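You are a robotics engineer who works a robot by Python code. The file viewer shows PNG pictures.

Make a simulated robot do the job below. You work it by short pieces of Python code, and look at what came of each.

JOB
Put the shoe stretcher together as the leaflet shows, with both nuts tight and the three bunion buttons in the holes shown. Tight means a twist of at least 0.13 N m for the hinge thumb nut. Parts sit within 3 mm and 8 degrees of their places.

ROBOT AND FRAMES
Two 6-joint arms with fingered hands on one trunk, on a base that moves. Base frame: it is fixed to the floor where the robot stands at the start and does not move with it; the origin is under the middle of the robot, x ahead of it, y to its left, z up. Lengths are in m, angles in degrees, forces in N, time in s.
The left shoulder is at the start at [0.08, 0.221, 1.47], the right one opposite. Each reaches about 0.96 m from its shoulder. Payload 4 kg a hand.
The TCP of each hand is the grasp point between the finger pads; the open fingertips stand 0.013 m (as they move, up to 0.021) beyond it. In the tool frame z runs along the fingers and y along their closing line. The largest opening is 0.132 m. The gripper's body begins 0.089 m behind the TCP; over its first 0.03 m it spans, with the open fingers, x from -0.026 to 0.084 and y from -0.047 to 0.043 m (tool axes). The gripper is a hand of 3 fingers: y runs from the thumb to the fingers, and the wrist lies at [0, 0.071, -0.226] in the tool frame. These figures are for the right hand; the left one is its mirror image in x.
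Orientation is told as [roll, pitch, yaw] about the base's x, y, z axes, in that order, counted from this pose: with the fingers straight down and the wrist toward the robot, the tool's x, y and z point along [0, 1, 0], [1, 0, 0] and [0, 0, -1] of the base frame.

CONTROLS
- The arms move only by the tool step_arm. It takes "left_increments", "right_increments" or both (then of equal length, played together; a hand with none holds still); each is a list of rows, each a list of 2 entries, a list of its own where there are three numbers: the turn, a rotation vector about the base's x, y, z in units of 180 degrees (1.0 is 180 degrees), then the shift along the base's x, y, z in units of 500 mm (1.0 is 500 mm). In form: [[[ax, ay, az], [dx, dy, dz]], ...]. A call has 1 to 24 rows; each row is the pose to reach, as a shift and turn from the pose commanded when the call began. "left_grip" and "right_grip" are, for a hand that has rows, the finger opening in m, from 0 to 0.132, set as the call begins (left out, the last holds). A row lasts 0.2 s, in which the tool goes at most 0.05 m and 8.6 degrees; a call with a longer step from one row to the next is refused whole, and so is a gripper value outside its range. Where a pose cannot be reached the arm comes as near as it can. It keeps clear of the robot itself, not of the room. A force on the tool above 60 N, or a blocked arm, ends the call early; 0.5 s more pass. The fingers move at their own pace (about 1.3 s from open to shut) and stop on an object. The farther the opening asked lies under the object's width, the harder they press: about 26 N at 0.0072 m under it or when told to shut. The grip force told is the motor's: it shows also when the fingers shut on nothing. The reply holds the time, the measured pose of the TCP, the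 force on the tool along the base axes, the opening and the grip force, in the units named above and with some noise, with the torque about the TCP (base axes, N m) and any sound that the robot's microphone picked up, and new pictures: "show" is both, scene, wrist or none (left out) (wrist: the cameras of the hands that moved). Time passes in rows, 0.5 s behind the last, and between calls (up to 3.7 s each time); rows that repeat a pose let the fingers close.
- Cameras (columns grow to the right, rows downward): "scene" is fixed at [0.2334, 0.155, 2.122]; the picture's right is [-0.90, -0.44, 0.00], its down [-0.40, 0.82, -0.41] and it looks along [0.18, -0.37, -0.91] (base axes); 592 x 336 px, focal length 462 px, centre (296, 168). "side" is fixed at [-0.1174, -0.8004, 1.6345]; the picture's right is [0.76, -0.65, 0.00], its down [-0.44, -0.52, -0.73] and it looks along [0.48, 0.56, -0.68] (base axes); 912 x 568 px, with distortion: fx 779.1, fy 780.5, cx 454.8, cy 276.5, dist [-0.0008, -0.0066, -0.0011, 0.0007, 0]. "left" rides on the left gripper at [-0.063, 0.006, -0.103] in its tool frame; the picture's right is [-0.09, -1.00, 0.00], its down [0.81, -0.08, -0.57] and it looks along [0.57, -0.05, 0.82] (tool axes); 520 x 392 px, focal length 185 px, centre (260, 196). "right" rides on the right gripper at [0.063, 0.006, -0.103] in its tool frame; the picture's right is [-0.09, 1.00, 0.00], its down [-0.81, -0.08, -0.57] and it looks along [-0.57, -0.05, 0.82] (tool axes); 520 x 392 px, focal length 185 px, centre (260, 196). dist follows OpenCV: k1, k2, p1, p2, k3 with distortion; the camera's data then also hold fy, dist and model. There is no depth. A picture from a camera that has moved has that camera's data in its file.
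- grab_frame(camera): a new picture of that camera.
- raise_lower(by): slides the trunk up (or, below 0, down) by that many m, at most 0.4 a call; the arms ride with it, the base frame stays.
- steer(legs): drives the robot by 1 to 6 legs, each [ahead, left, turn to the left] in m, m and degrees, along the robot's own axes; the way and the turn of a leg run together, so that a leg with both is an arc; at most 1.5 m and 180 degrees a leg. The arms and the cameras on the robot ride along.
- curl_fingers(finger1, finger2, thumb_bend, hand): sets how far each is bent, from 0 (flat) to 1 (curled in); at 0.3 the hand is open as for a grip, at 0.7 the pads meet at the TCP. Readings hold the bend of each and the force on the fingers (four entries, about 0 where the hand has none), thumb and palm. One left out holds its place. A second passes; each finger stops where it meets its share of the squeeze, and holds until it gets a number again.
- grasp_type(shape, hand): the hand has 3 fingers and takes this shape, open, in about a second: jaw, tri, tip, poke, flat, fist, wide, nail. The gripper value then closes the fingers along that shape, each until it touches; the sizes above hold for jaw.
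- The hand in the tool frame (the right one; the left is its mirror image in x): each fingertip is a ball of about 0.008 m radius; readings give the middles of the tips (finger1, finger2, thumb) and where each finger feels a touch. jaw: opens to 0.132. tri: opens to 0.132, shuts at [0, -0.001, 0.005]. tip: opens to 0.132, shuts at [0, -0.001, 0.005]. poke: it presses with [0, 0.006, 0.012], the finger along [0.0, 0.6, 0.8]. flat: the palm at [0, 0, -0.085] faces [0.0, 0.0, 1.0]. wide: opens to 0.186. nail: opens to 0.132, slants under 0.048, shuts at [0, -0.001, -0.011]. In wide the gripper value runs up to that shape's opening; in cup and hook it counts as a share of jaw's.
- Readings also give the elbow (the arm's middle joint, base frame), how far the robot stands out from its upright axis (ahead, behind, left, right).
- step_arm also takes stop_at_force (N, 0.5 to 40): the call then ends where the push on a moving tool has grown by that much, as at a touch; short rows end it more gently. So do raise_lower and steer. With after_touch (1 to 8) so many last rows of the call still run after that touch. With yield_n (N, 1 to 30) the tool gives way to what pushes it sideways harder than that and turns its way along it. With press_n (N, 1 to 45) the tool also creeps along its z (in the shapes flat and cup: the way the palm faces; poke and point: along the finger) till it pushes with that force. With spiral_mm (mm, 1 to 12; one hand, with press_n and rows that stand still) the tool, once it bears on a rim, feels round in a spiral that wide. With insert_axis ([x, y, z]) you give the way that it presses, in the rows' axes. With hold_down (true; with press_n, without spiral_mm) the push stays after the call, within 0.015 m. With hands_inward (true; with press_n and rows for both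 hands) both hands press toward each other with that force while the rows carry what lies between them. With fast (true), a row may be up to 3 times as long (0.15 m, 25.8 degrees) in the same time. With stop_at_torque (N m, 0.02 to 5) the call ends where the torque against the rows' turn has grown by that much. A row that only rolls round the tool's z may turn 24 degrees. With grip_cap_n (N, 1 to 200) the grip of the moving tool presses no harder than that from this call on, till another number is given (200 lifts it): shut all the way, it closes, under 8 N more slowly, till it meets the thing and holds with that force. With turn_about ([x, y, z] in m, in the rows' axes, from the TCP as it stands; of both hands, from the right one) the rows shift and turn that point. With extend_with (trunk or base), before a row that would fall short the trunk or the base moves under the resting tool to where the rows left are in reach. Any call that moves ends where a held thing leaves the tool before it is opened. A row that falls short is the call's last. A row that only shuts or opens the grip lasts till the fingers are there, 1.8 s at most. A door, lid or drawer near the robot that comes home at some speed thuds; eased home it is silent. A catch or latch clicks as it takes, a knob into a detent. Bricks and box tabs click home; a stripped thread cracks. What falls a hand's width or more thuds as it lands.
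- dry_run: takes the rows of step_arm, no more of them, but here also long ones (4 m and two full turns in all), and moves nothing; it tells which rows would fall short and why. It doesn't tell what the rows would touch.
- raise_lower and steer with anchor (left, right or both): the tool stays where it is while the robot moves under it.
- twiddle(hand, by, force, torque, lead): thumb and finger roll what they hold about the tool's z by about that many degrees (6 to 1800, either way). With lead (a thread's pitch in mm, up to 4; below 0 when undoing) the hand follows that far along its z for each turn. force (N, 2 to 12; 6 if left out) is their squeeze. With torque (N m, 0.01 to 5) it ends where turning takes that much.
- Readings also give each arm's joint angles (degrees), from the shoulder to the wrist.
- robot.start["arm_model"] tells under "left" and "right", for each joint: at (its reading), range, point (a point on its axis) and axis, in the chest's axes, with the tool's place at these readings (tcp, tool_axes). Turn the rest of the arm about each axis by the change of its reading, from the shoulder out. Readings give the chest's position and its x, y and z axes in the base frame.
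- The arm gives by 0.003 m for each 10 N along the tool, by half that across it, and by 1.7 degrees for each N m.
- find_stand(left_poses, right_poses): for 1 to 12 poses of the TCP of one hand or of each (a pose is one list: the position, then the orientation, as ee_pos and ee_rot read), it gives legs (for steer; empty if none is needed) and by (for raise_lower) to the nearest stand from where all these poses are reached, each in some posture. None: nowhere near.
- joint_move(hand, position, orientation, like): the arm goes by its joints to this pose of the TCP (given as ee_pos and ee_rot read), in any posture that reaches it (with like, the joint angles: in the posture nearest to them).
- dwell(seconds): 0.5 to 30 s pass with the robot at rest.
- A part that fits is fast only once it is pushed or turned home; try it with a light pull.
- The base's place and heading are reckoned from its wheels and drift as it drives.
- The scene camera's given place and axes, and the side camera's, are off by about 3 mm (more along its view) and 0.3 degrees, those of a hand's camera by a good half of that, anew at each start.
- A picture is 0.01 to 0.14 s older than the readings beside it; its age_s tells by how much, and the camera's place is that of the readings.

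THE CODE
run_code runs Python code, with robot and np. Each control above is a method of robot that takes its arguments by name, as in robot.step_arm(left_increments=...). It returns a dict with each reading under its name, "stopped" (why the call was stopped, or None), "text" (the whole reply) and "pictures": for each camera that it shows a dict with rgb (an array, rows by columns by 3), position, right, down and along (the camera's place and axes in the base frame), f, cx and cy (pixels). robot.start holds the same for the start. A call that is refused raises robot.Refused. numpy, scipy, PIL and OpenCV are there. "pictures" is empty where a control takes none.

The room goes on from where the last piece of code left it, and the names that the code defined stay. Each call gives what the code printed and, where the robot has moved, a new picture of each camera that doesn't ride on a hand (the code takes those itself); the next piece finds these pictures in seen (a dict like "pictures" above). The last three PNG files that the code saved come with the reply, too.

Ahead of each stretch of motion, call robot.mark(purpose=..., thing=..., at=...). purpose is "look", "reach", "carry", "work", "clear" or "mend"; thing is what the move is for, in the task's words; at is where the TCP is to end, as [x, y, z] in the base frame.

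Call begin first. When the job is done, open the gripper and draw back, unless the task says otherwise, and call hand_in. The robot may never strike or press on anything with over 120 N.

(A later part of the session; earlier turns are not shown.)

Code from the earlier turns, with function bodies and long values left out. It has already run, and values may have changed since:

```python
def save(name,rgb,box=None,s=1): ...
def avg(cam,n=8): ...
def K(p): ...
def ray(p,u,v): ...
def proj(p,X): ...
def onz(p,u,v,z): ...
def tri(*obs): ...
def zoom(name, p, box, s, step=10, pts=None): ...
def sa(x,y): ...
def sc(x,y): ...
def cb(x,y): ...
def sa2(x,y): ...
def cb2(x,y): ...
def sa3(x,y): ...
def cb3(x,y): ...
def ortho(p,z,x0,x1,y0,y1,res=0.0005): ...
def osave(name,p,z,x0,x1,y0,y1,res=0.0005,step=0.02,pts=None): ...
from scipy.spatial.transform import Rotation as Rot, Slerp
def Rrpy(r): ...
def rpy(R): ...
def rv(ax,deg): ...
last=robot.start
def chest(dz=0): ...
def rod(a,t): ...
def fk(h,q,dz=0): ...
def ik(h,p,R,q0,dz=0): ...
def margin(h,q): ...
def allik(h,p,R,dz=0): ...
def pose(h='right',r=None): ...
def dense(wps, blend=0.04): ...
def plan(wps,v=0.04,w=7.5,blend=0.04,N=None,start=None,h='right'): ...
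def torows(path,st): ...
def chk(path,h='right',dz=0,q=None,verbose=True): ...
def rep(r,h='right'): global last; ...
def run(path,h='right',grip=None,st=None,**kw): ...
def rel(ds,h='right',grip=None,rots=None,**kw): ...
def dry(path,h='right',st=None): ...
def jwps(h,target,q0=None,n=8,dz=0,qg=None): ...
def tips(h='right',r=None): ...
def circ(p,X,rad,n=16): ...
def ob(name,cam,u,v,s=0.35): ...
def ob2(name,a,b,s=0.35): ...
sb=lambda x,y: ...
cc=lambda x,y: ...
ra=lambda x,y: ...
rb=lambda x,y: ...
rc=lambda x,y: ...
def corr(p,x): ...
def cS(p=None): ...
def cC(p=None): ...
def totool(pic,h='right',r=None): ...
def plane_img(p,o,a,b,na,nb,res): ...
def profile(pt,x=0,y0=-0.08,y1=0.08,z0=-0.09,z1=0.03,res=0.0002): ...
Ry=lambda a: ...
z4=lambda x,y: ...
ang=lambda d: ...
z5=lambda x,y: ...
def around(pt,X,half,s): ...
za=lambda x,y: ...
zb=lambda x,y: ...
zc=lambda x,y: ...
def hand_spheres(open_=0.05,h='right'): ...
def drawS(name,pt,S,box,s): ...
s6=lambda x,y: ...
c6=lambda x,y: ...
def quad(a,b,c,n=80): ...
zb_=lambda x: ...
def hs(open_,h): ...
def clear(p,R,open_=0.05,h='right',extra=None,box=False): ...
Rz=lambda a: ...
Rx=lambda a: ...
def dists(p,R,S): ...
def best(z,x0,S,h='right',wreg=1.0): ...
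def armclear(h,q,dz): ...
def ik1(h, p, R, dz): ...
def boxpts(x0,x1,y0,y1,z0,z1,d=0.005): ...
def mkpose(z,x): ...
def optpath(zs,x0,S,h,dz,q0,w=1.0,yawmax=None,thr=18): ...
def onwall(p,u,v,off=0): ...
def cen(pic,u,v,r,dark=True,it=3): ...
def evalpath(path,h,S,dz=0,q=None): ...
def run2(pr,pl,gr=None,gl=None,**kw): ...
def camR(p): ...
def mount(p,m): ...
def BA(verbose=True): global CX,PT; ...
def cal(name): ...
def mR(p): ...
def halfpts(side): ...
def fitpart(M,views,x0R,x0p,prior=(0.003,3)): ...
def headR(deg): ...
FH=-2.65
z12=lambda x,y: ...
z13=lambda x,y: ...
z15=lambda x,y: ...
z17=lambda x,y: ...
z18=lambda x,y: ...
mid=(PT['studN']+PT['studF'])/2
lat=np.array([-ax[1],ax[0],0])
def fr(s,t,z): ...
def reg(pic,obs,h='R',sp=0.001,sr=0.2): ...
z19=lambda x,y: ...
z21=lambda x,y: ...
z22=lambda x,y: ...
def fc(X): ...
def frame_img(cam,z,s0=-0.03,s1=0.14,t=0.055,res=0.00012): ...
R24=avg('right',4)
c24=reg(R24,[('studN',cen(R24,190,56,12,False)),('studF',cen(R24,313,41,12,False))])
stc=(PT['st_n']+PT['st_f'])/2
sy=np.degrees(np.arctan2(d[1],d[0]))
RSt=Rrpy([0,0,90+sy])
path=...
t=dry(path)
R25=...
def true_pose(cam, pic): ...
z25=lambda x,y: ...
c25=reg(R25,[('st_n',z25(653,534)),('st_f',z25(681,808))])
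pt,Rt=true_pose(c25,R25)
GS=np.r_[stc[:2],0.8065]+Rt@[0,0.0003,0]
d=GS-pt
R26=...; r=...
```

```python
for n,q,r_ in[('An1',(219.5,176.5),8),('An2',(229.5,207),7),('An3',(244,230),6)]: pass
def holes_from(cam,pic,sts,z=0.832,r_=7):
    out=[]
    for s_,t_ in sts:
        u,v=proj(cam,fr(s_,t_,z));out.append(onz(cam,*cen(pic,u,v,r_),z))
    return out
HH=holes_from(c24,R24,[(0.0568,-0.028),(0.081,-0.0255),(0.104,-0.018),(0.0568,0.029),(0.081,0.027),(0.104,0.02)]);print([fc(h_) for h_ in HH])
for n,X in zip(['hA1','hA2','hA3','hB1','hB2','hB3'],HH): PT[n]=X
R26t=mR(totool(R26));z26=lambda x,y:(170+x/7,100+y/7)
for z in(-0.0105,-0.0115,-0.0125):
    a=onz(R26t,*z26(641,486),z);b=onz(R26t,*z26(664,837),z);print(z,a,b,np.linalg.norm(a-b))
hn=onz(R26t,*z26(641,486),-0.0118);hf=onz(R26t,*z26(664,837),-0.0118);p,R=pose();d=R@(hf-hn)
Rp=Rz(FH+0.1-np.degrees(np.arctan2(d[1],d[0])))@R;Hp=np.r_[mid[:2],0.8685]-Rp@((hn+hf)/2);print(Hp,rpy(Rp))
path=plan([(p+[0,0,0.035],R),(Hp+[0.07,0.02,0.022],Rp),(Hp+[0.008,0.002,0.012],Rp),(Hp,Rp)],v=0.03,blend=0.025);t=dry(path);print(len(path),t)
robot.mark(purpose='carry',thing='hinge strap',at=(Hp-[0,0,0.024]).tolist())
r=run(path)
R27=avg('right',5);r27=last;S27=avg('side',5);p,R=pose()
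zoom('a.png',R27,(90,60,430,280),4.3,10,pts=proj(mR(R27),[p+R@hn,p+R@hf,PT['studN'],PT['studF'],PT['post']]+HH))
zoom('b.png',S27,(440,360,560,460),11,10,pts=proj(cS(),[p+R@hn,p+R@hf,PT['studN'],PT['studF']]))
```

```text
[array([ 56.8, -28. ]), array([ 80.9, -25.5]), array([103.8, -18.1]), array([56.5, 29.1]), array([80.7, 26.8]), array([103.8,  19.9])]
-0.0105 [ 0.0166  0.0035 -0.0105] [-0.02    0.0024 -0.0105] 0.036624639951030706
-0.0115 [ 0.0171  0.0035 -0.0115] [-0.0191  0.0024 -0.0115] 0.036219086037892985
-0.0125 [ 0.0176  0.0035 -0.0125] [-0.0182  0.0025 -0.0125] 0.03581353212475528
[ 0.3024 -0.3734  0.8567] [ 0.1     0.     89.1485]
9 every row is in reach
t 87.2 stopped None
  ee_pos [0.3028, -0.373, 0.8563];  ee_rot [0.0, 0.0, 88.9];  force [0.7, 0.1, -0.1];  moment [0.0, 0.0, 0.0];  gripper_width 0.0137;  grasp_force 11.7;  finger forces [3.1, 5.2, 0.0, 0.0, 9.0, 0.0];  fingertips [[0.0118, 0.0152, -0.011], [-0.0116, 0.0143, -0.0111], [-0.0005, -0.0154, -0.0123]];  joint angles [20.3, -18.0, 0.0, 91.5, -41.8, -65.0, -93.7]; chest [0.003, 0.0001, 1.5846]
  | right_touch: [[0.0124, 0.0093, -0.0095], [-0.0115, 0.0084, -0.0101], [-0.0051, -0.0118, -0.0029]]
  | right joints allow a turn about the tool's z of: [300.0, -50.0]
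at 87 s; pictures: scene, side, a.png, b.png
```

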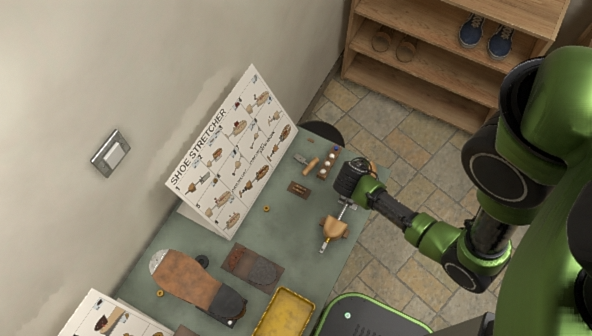

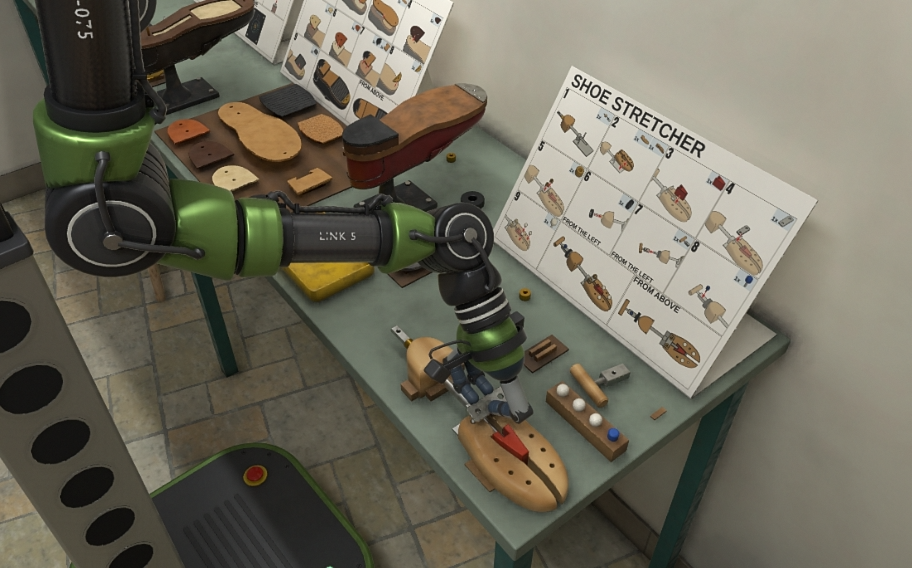

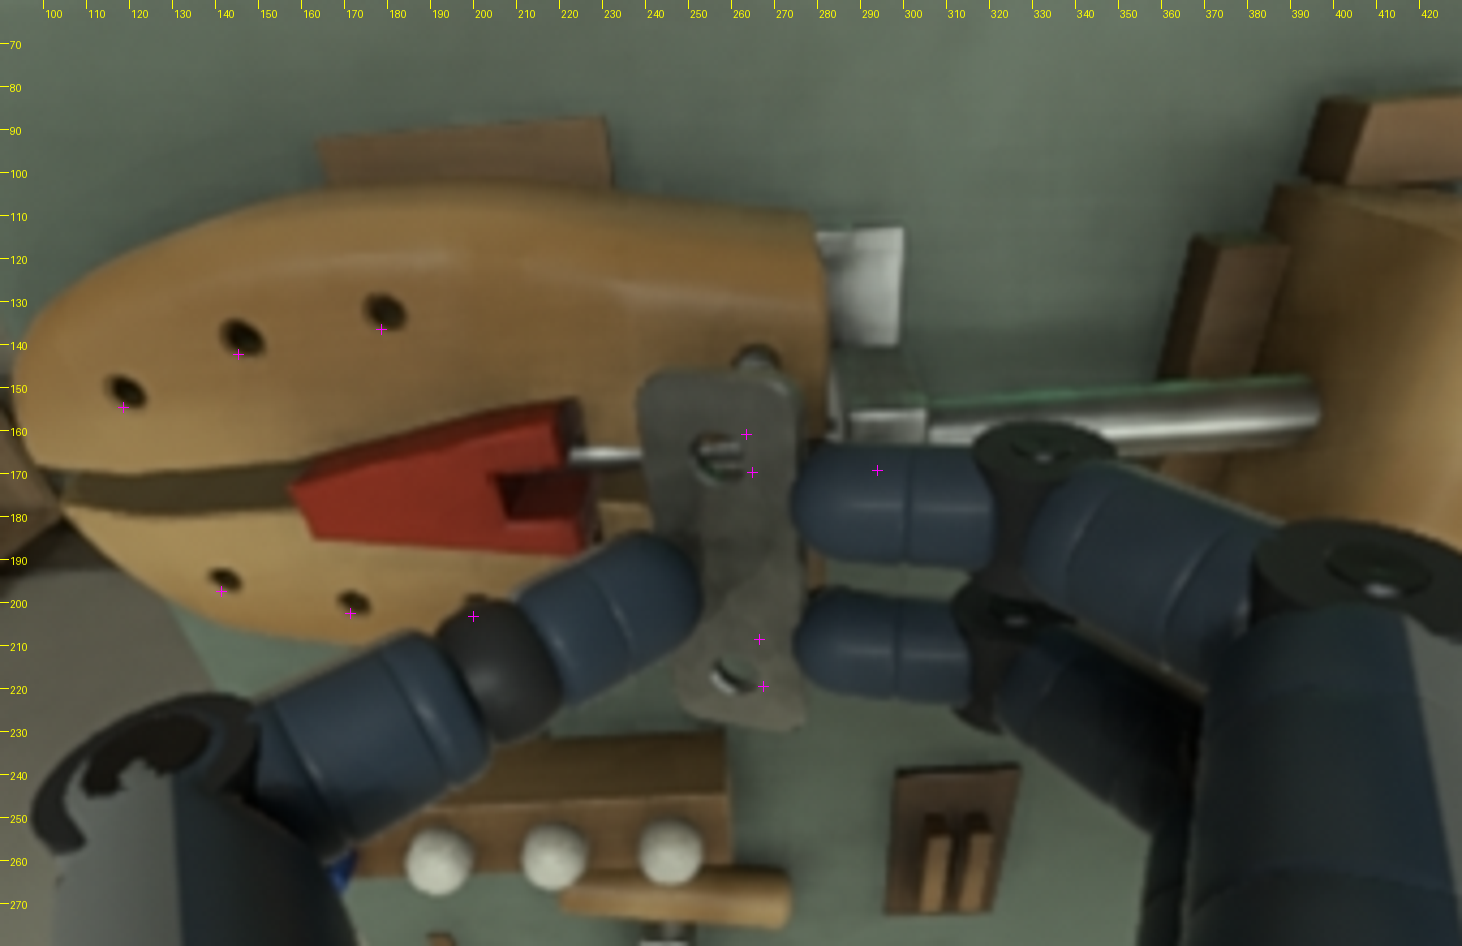

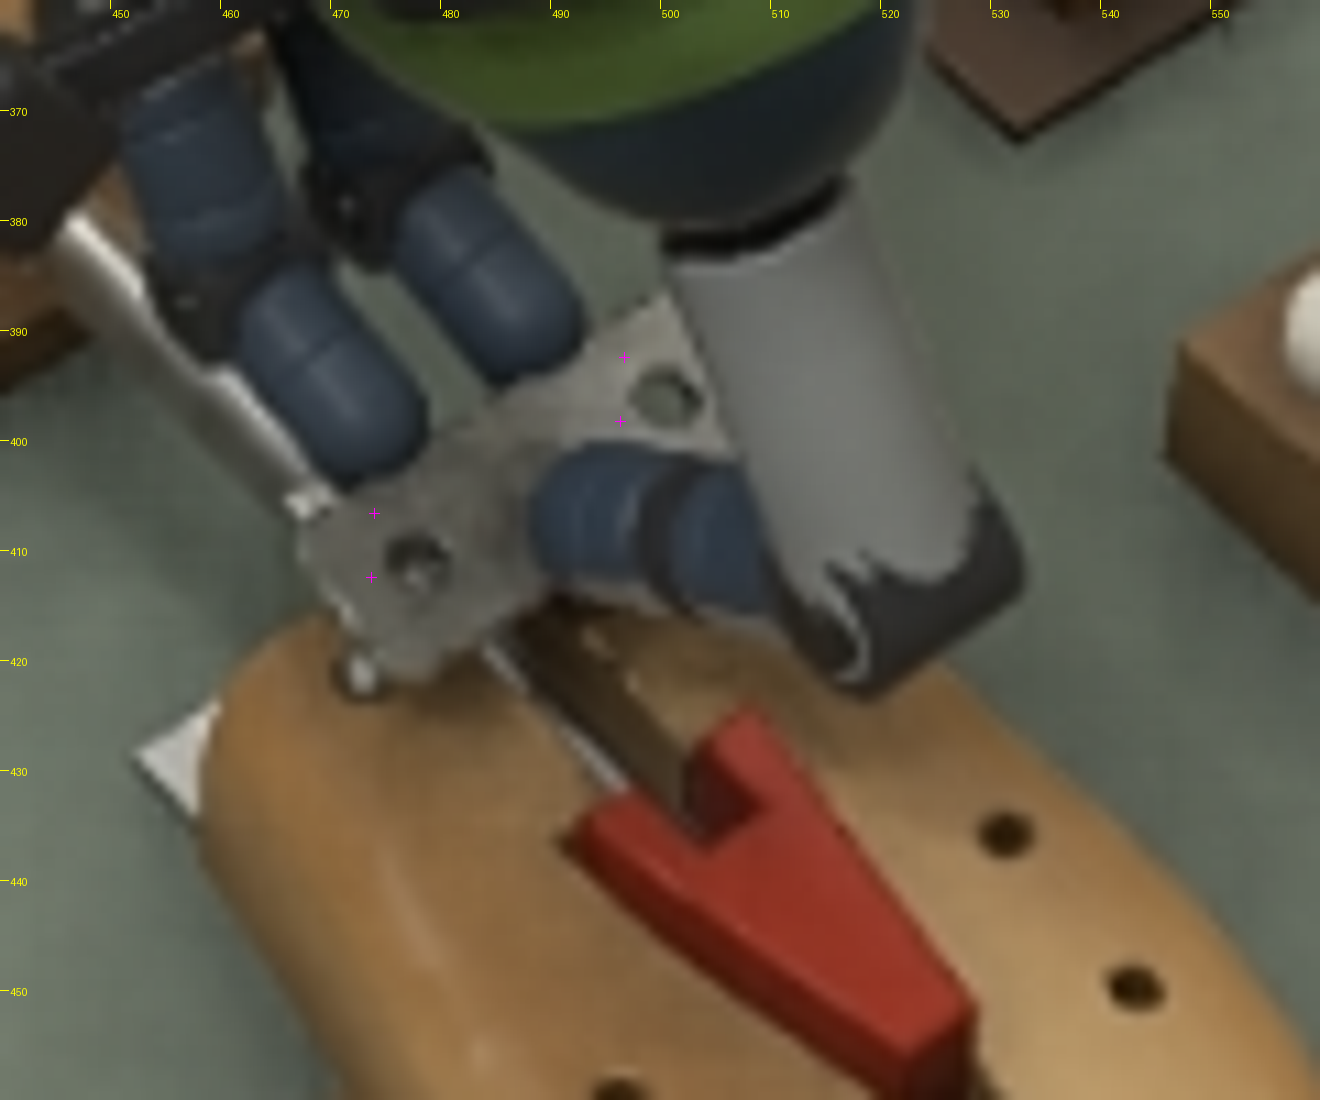

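```python
cs26=[onz(R26t,*z26(*q),-0.012) for q in[(503,366),(770,357),(565,910),(771,902)]];cc26=(hn+hf)/2
ex=(hf-hn)/np.linalg.norm(hf-hn);ey=np.cross([0,0,-1],ex);print([((c_-cc26)@np.c_[ex,ey]*1e3).round(1) for c_ in cs26])
zoom('a.png',R27,(225,130,300,240),12,5)
zoom('b.png',S27,(460,380,515,430),22,5)
```

```text
[array([-28.4,  -9.3]), array([-27.8,   9.8]), array([ 26.7, -10. ]), array([26.9,  9.8])]
at 87 s; pictures: a.png, b.png
```

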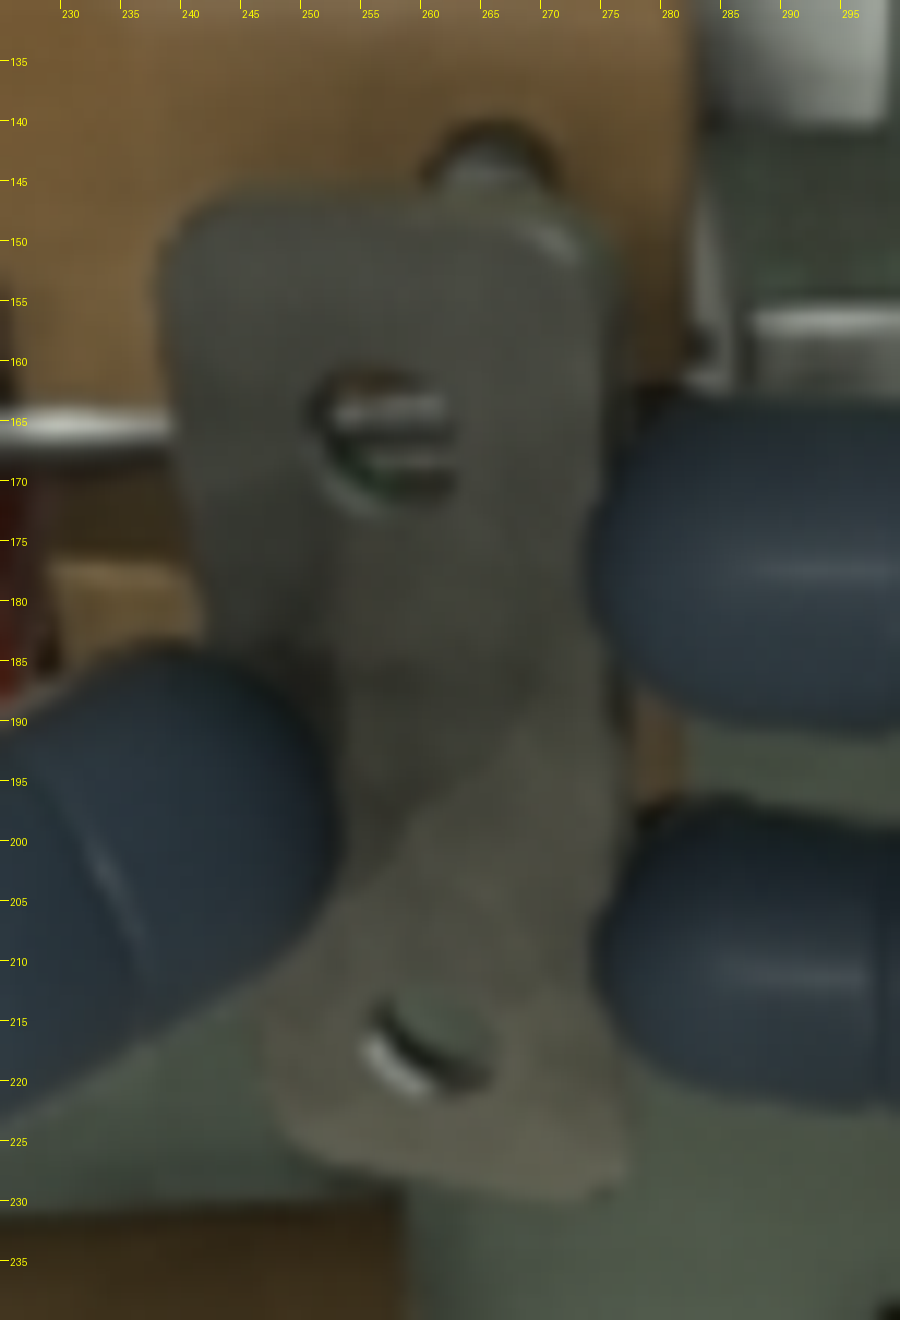

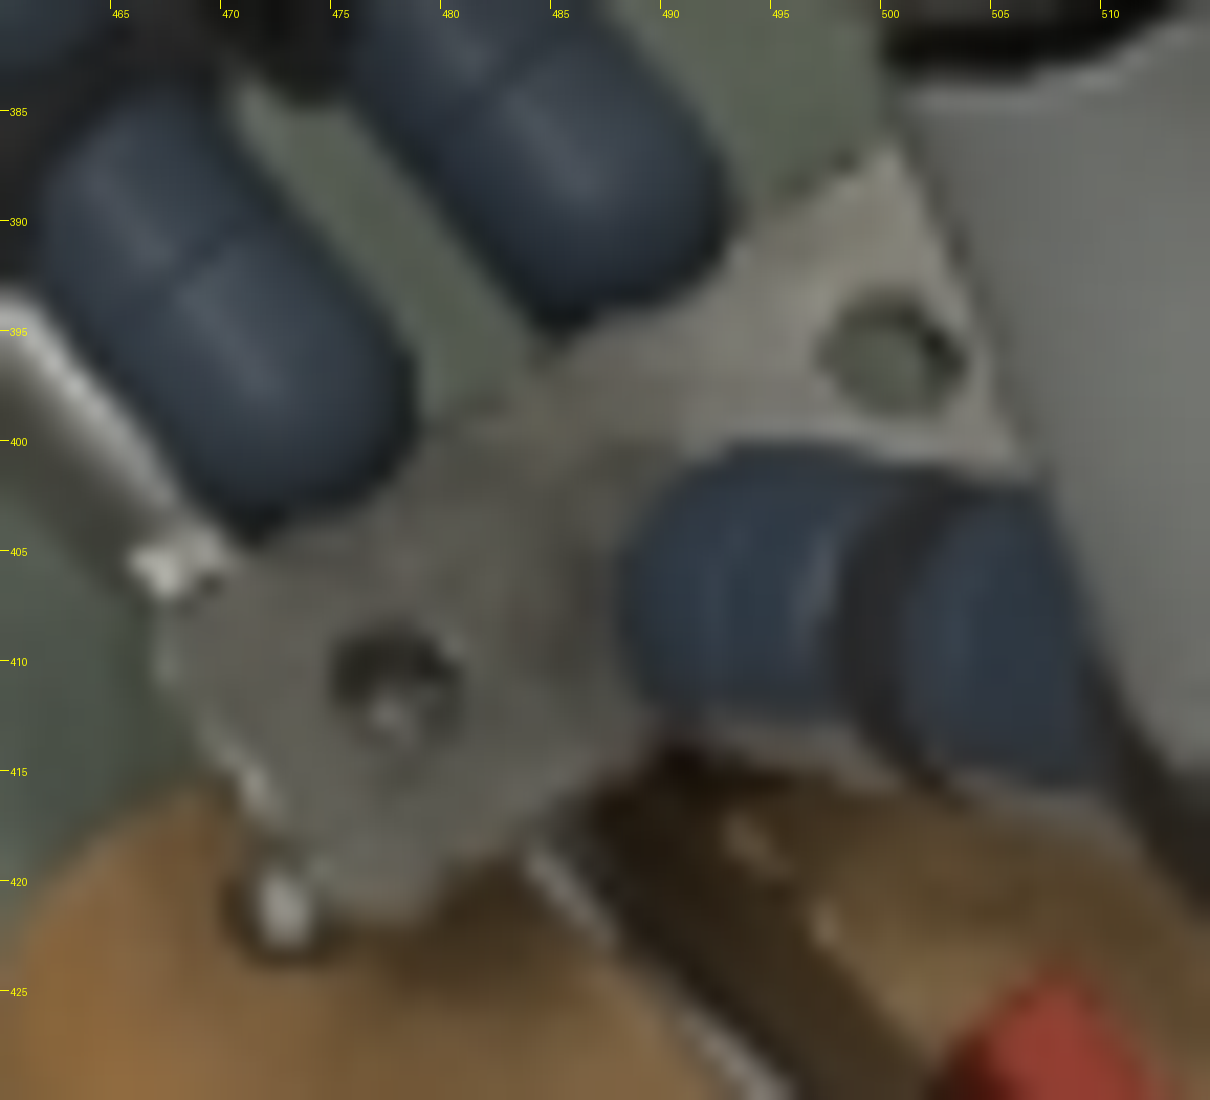

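```python
z27=lambda x,y:(90+x/4.3,60+y/4.3)
c27=reg(R27,[(n,cen(R27,*z27(*q),r_)) for n,q,r_ in[('hA1',(385,312),8),('hA2',(242,338),8),('hA3',(126,392),7),('hB2',(353,603),6),('hB3',(225,579),6)]]+[('pl_nh',z27(903,229)),('b1',z27(670,853)),('b2',z27(554,857)),('b3',z27(439,861))],sp=0.0015)
pt,Rt=true_pose(c27,R27);print(pt)
SM=np.array([[-0.018,0,0],[0.018,0,0],[-0.0275,-0.0097,0],[-0.0275,0.0097,0],[0.0275,-0.0097,0],[0.0275,0.0097,0]])
u27=[(257.1,166.7),(260.9,216.7),(239.6,148.2),(273.2,150.4),(249.2,225),(276.3,229.2)]
pS,RSs,e=fitpart(SM,[(c27,[0,1],u27[:2],0.4),(c27,[2,3,4,5],u27[2:],0.9),(cS(),[0,1],[(478.05,411.1),(500.45,396.1)],0.3),(cS(),[2,3],[(477.5,421.7),(467.3,408.6)],0.7)],Rz(FH)@Rx(22),np.r_[mid[:2],0.864],prior=(0.005,10))
print(pS,Rot.from_matrix(RSs).as_euler('xyz',degrees=True),e[6:].round(1));print('in tool',Rt.T@(pS-pt))
```

```text
reg [ 2.4 -1.4  0.2] [-0.12  0.03 -0.  ] res px [ 0.2  0.2  0.1  0.1 -0.2  0.1 -0.1 -0.  -0.2  0.2 -0.   0.1  0.2 -0.1  0.1 -0.4 -0.2 -0.1]
[ 0.3051 -0.3746  0.8565]
[ 0.3052 -0.3758  0.8649] [18.9161 -2.0812 -2.5006] [-0.1 -1.1  0.7 -0.5 -0.7  0.6  0.2  0.2 -0.2 -0.3 -0.7  0.6  0.5 -0.5  0.9 -0.6 -0.8 -0.4  0.1  0. ]
in tool [-0.0001 -0.0012 -0.0084]
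at 87 s; pictures: none, as the robot has not moved
```

```python
fix=Rot.from_matrix(Rz(FH+0.1)@RSs.T).as_rotvec(degrees=True);c=np.r_[mid[:2],0.8645]-pS;print(fix,c)
robot.mark(purpose='mend',thing='hinge strap',at=[0.303,-0.372,0.835])
us=(0.2,0.5,0.8,1.0)
r=rel([c*u for u in us],rots=[fix*u for u in us],turn_about=(pS-pt).tolist())
R28=avg('right',5);S28=avg('side',5)
zoom('a.png',R28,(90,60,430,280),4.3,10)
zoom('b.png',S28,(460,380,515,430),22,5,pts=proj(cS(),[np.r_[PT[k][:2],0.8645] for k in('studN','studF')]))
zoom('c.png',R28,(225,130,300,240),12,5)
```

```text
[-18.8048   2.8936  -0.3925] [-0.002   0.0054 -0.0004]
t 88.6 stopped None
  ee_pos [0.3003, -0.3697, 0.8562];  ee_rot [2.7, 18.8, 89.4];  force [0.2, 0.2, 0.0];  moment [-0.02, 0.04, 0.01];  gripper_width 0.0138;  grasp_force 12.4;  finger forces [3.8, 6.1, 0.0, 0.0, 10.0, 0.0];  fingertips [[0.0118, 0.0152, -0.011], [-0.0116, 0.0143, -0.0111], [0.0, -0.0145, -0.0128]];  joint angles [2.4, -16.4, 0.0, 83.5, -60.8, -78.9, -72.8]; chest [0.0029, 0.0002, 1.5846]
  | right_touch: [[0.0115, 0.0088, -0.0088], [-0.0103, 0.0077, -0.0096], [-0.004, -0.0126, -0.003]]
  | right joints allow a turn about the tool's z of: [260.0, -70.0]
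at 89 s; pictures: scene, side, a.png, b.png, c.png
```

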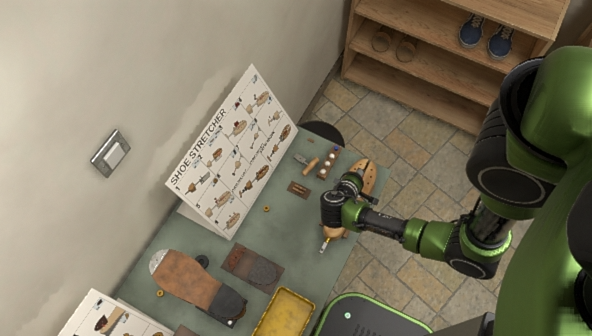

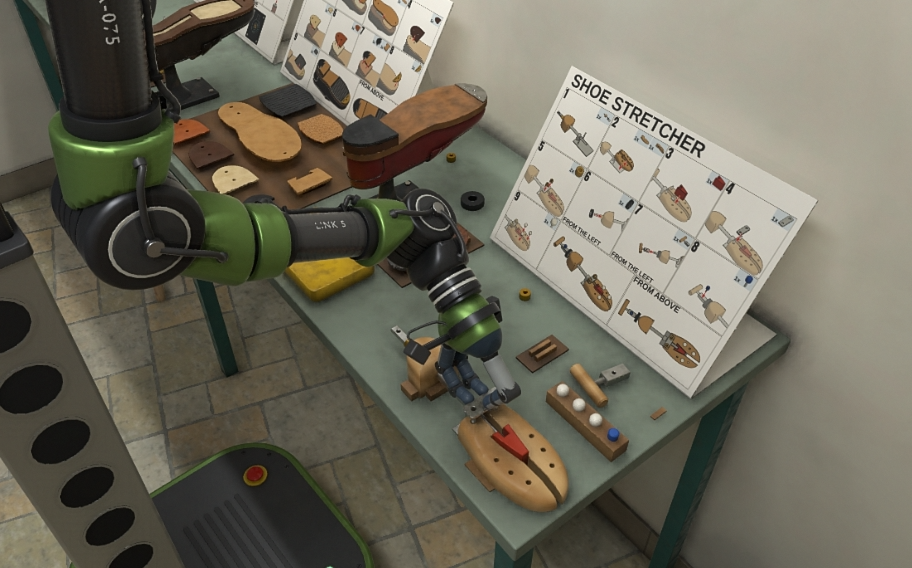

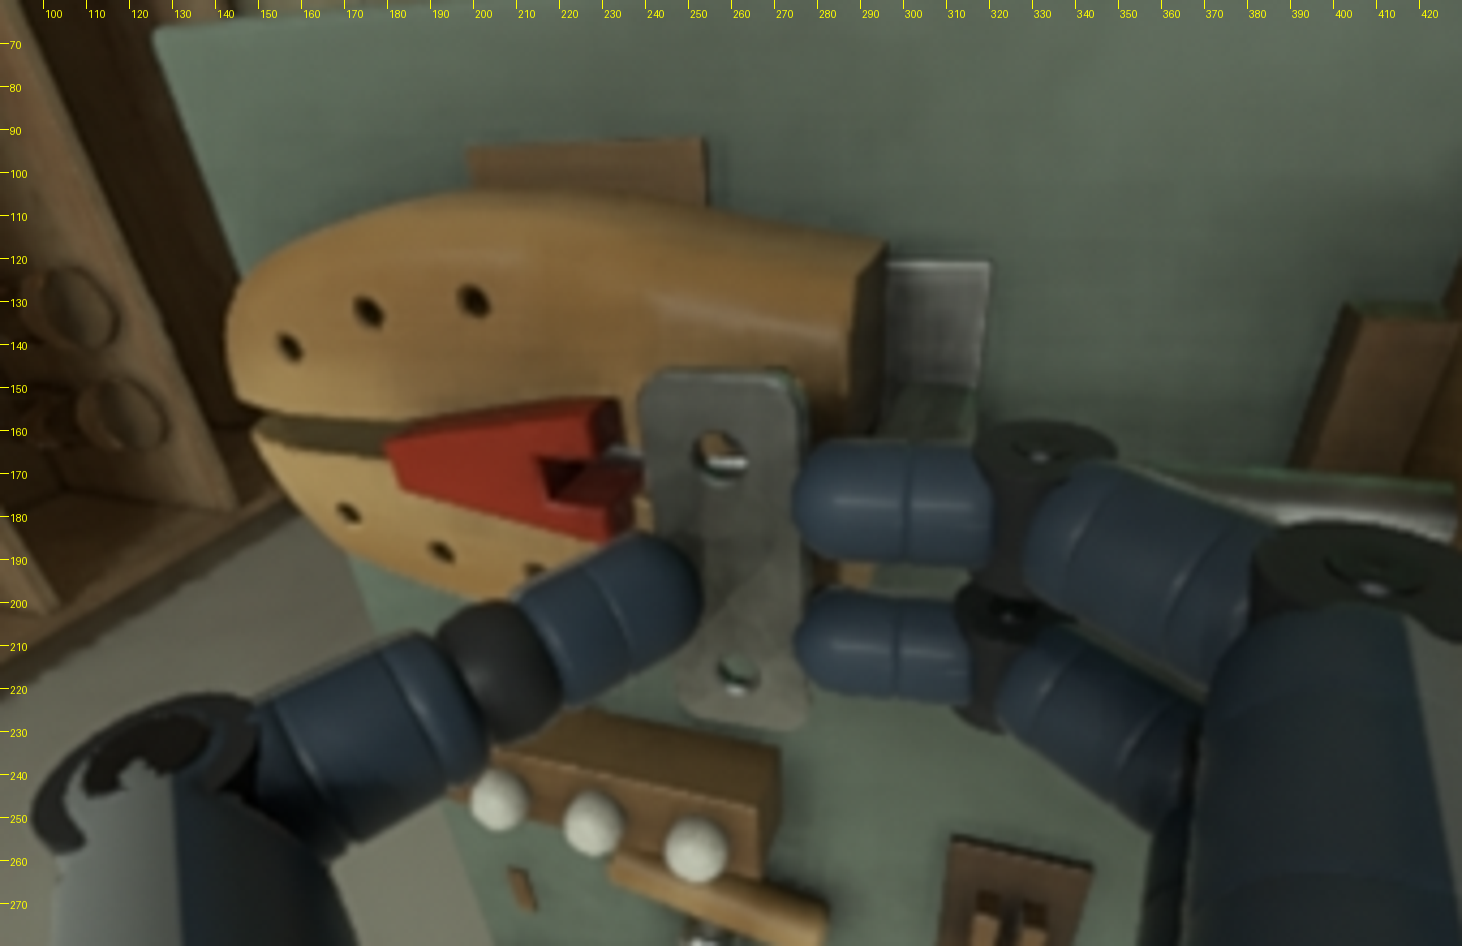

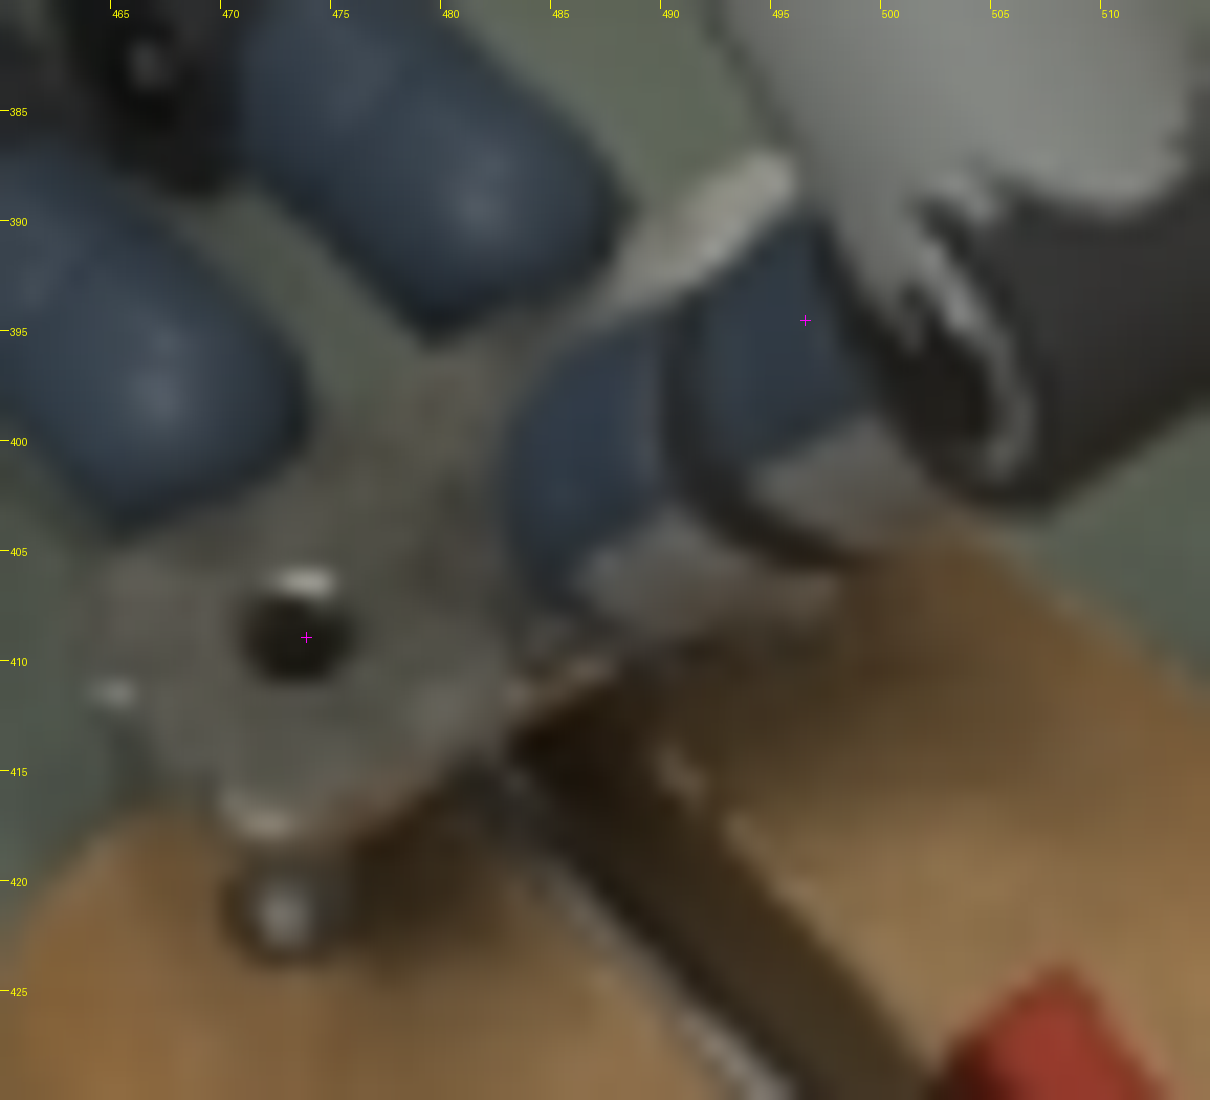

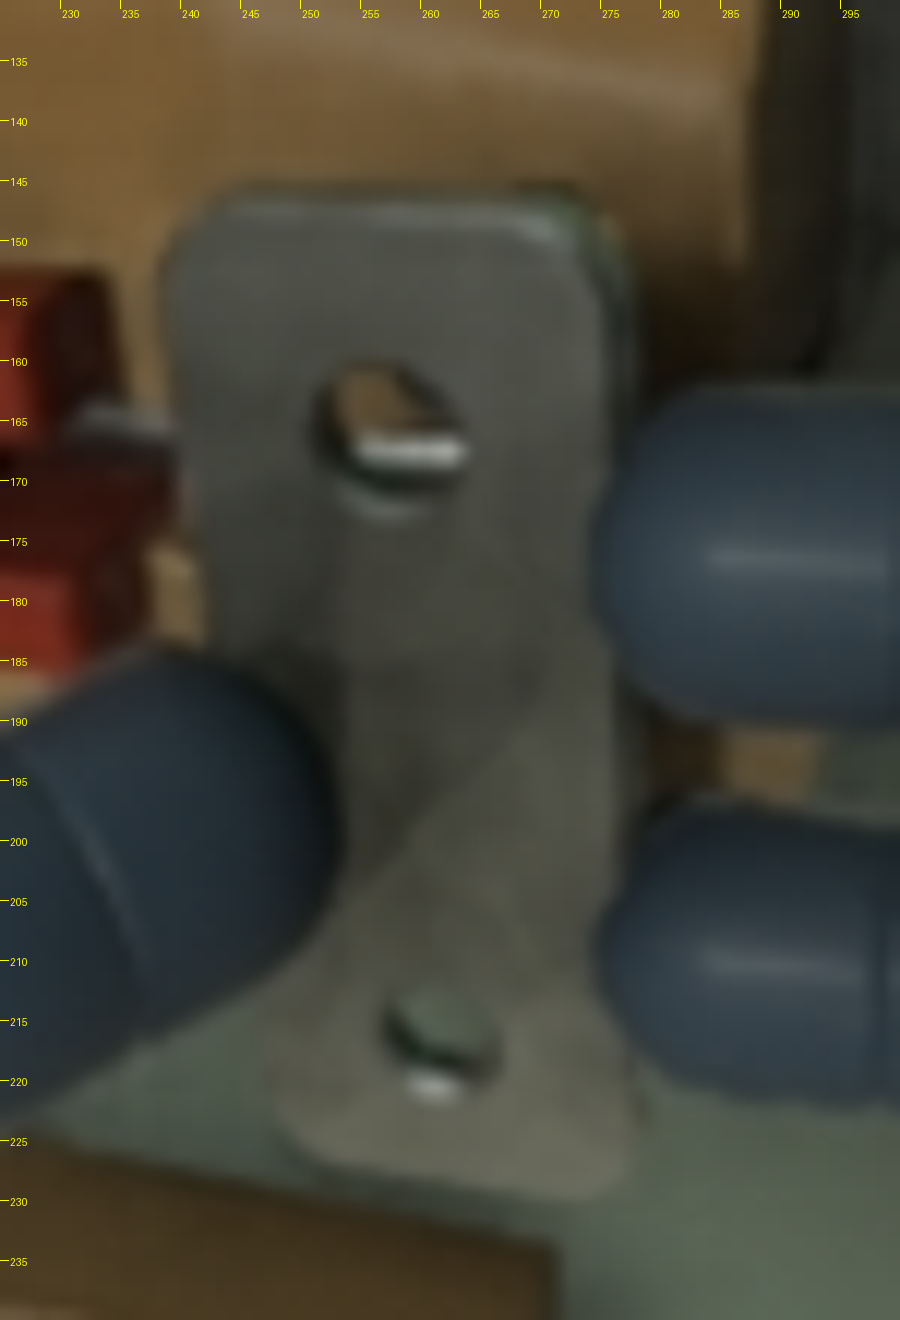

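```python
c28=reg(R28,[(n,cen(R28,*z27(*q),r_)) for n,q,r_ in[('hA1',(474,301),7),('hA2',(368,312),6.5),('hA3',(290,347),6),('hB2',(441,552),5),('hB3',(348,513),5)]]+[('pl_nh',z27(992,263)),('b1',z27(696,850)),('b2',z27(594,823)),('b3',z27(499,800))],sp=0.0015)
pt,Rt=true_pose(c28,R28)
u28=[(257.3,166.2),(261.3,216.3),(239.8,148.0),(273.3,150.0),(249.4,224.8),(276.6,228.8)]
pS,RSs,e=fitpart(SM,[(c28,[0,1],u28[:2],0.4),(c28,[2,3,4,5],u28[2:],0.9),(cS(),[0],[(473.55,408.55)],0.25)],Rz(FH),np.r_[mid[:2],0.8645],prior=(0.002,2))
eu=Rot.from_matrix(RSs).as_euler('xyz',degrees=True);print(pS,eu,e[6:].round(1))
c=np.r_[mid[:2]-pS[:2],0];fix=np.array([0,0,FH+0.1-eu[2]])*0.7;print(c*1e3,fix)
zs_=(0.001,0.003,0.005,0.007,0.010,0.014,0.018,0.0205,0.022)
robot.mark(purpose='carry',thing='hinge strap',at=[0.301,-0.370,0.834])
r=rel([c+[0,0,-z] for z in zs_],rots=[fix]*len(zs_),turn_about=(pS-pt).tolist(),stop_at_force=2.5)
R29=avg('right',3);S29=avg('side',4)
zoom('a.png',R29,(150,90,370,270),6,10);zoom('b.png',S29,(455,380,525,440),18,5)
```

```text
reg [ 1.8 -2.2  1. ] [-0.13 -0.05 -0.02] res px [ 0.1  0.  -0.1 -0.1 -0.3 -0.2 -0.1 -0.   0.1  0.1 -0.3  0.3  0.3  0.2  0.2 -0.   0.  -0.2]
[ 0.3029 -0.3699  0.8647] [-0.2379  0.7658 -2.3885] [ 0.  -0.4  0.4 -0.  -0.8  0.4  0.7  0.3 -0.1 -0.4 -0.6  0.8  0.1  0.2]
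[ 0.3405 -0.511   0.    ] [ 0.     0.    -0.113]
t 90.8 stopped stopped in row 9 (right hand): the force on the tool changed by as much as was asked; the commanded pose now lies on the row's line, as far along as the tool got
  ee_pos [0.3006, -0.3713, 0.8388];  ee_rot [2.8, 18.8, 89.0];  force [0.3, 0.4, 0.3];  moment [0.02, -0.01, 0.03];  gripper_width 0.015;  grasp_force 11.8;  finger forces [4.6, 6.7, 0.0, 0.0, 10.7, 0.0];  fingertips [[0.0118, 0.0152, -0.011], [-0.0125, 0.0149, -0.01], [0.0011, -0.0145, -0.0137]];  joint angles [2.7, -14.8, 0.0, 79.2, -61.1, -77.7, -70.3]; chest [0.0031, 0.0002, 1.5846]
  | right_touch: [[0.0121, 0.0104, -0.0103], [-0.0118, 0.0102, -0.0086], [-0.0028, -0.0123, -0.0044]]
  | right joints allow a turn about the tool's z of: [270.0, -70.0]
  | stopped in row 9 (right hand): the force on the tool changed by as much as was asked; the commanded pose now lies on the row's line, as far along as the tool got
at 91 s; pictures: scene, side, a.png, b.png
```

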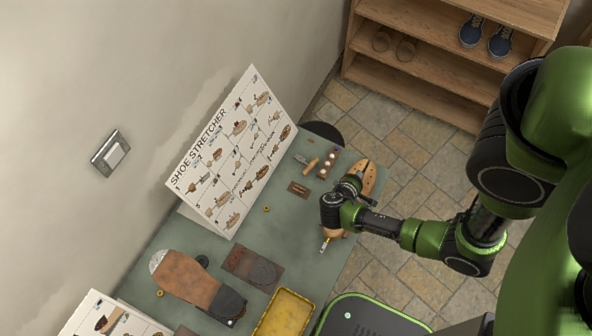

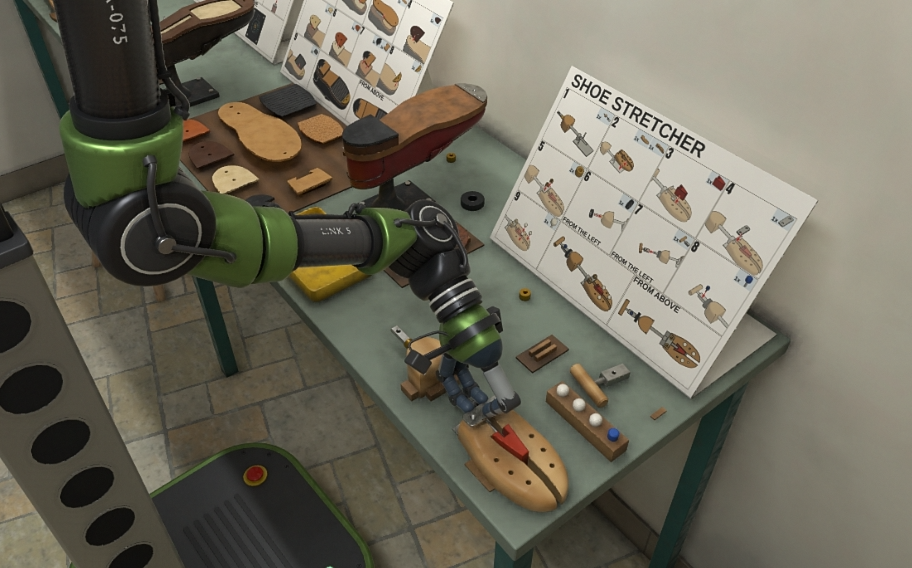

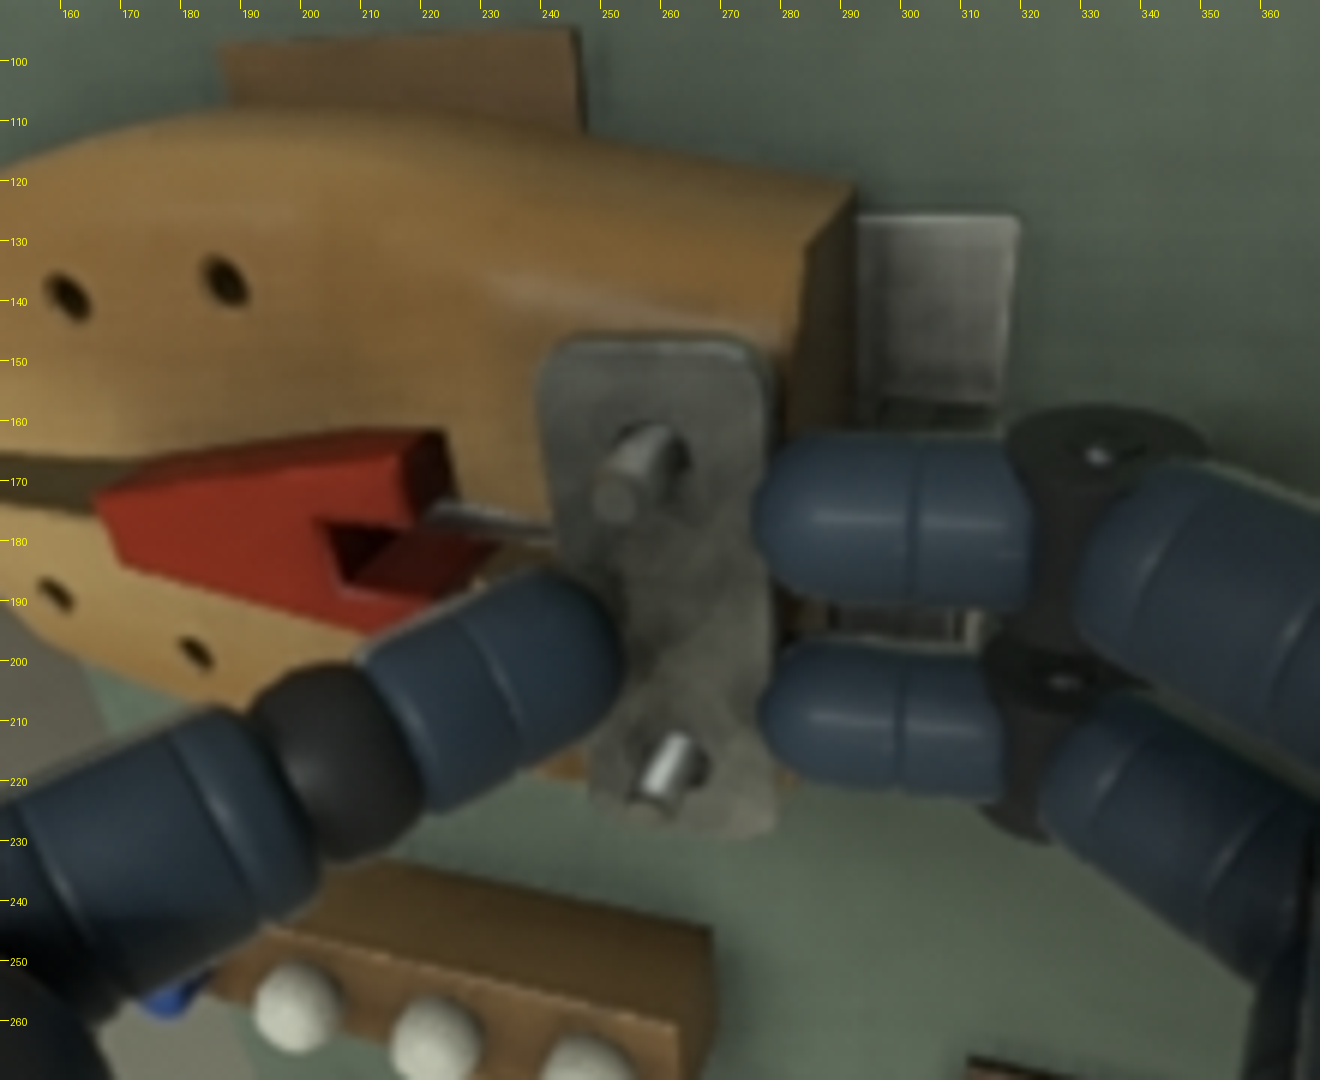

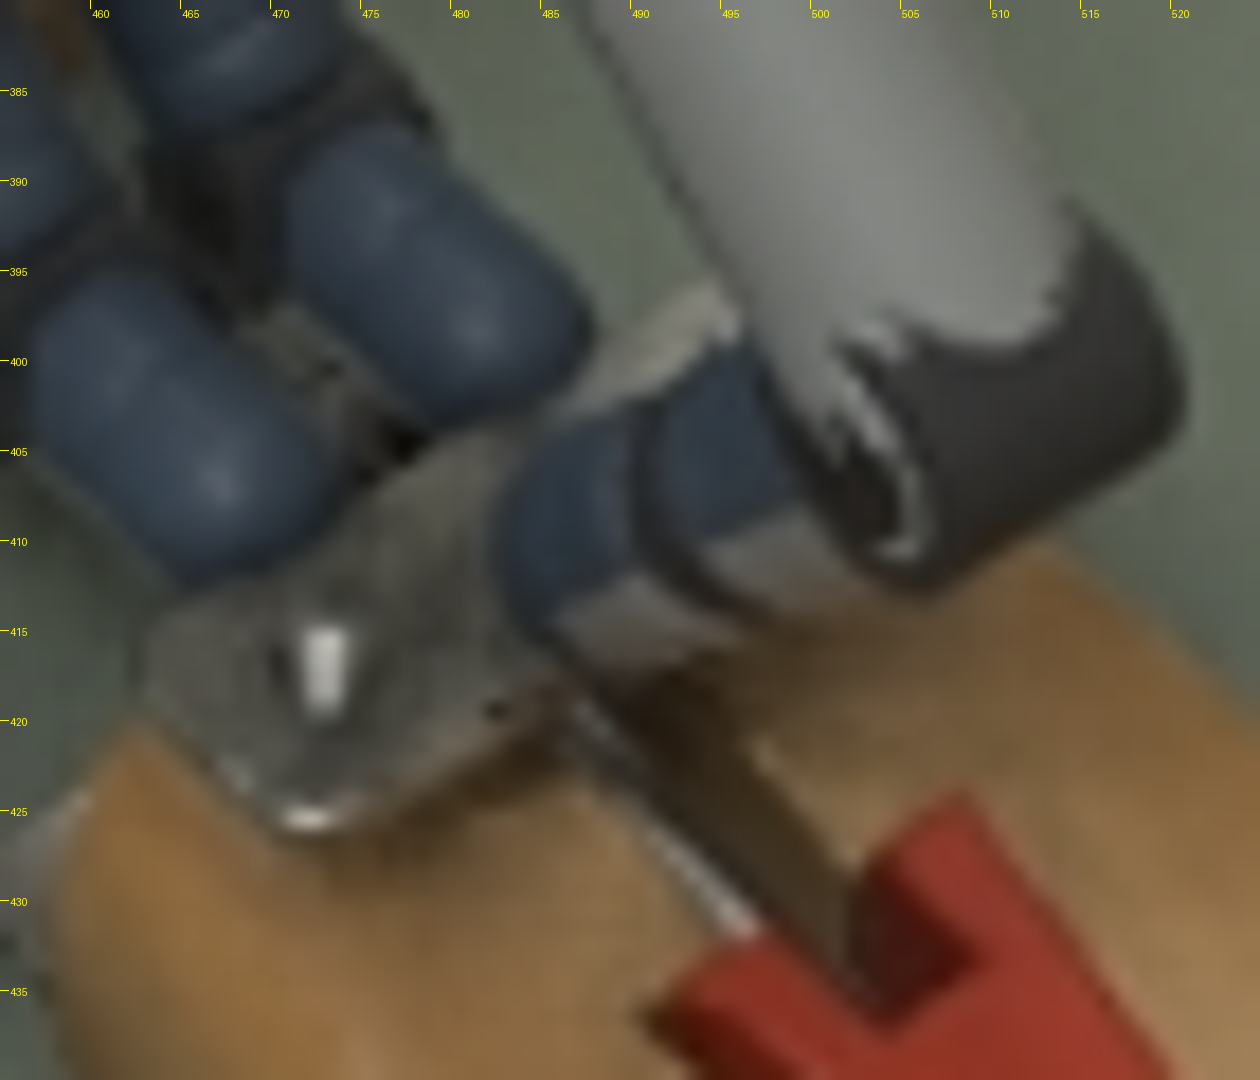

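```python
p0,R0=pose()
path=[(p0+[0,0,0.002],R0),(p0+[0,0,0.004],R0)]+plan([(p0+[0,0,0.022],Rx(6)@R0),(p0+[0.012,0.004,0.045],Rrpy([0,3,92]))],v=0.016,w=6,blend=0.01,start=(p0+[0,0,0.004],R0))
robot.mark(purpose='clear',thing='hinge strap',at=(p0+[0.012,0.004,0.045]).tolist())
r=run(path,grip=0.034)
R30=avg('right',4);r30=last;S30=avg('side',4)
zoom('a.png',R30,(130,60,390,270),5.5,10);zoom('b.png',S30,(455,380,525,440),18,5)
```

```text
t 92.6 stopped None
  ee_pos [0.3122, -0.3683, 0.8838];  ee_rot [0.1, 3.2, 92.1];  force [0.3, 0.3, 0.5];  moment [-0.04, 0.01, -0.01];  gripper_width 0.033;  grasp_force 0.1;  finger forces [0.0, 0.0, 0.0, 0.0, 0.1, 0.0];  fingertips [[0.012, 0.0256, -0.0105], [-0.0115, 0.0254, -0.0106], [-0.0003, -0.0263, -0.0118]];  joint angles [15.5, -19.4, 0.0, 96.6, -44.4, -68.6, -93.9]; chest [0.0028, 0.0002, 1.5846]
  | right joints allow a turn about the tool's z of: [90.0, -50.0]
at 93 s; pictures: scene, side, a.png, b.png
```

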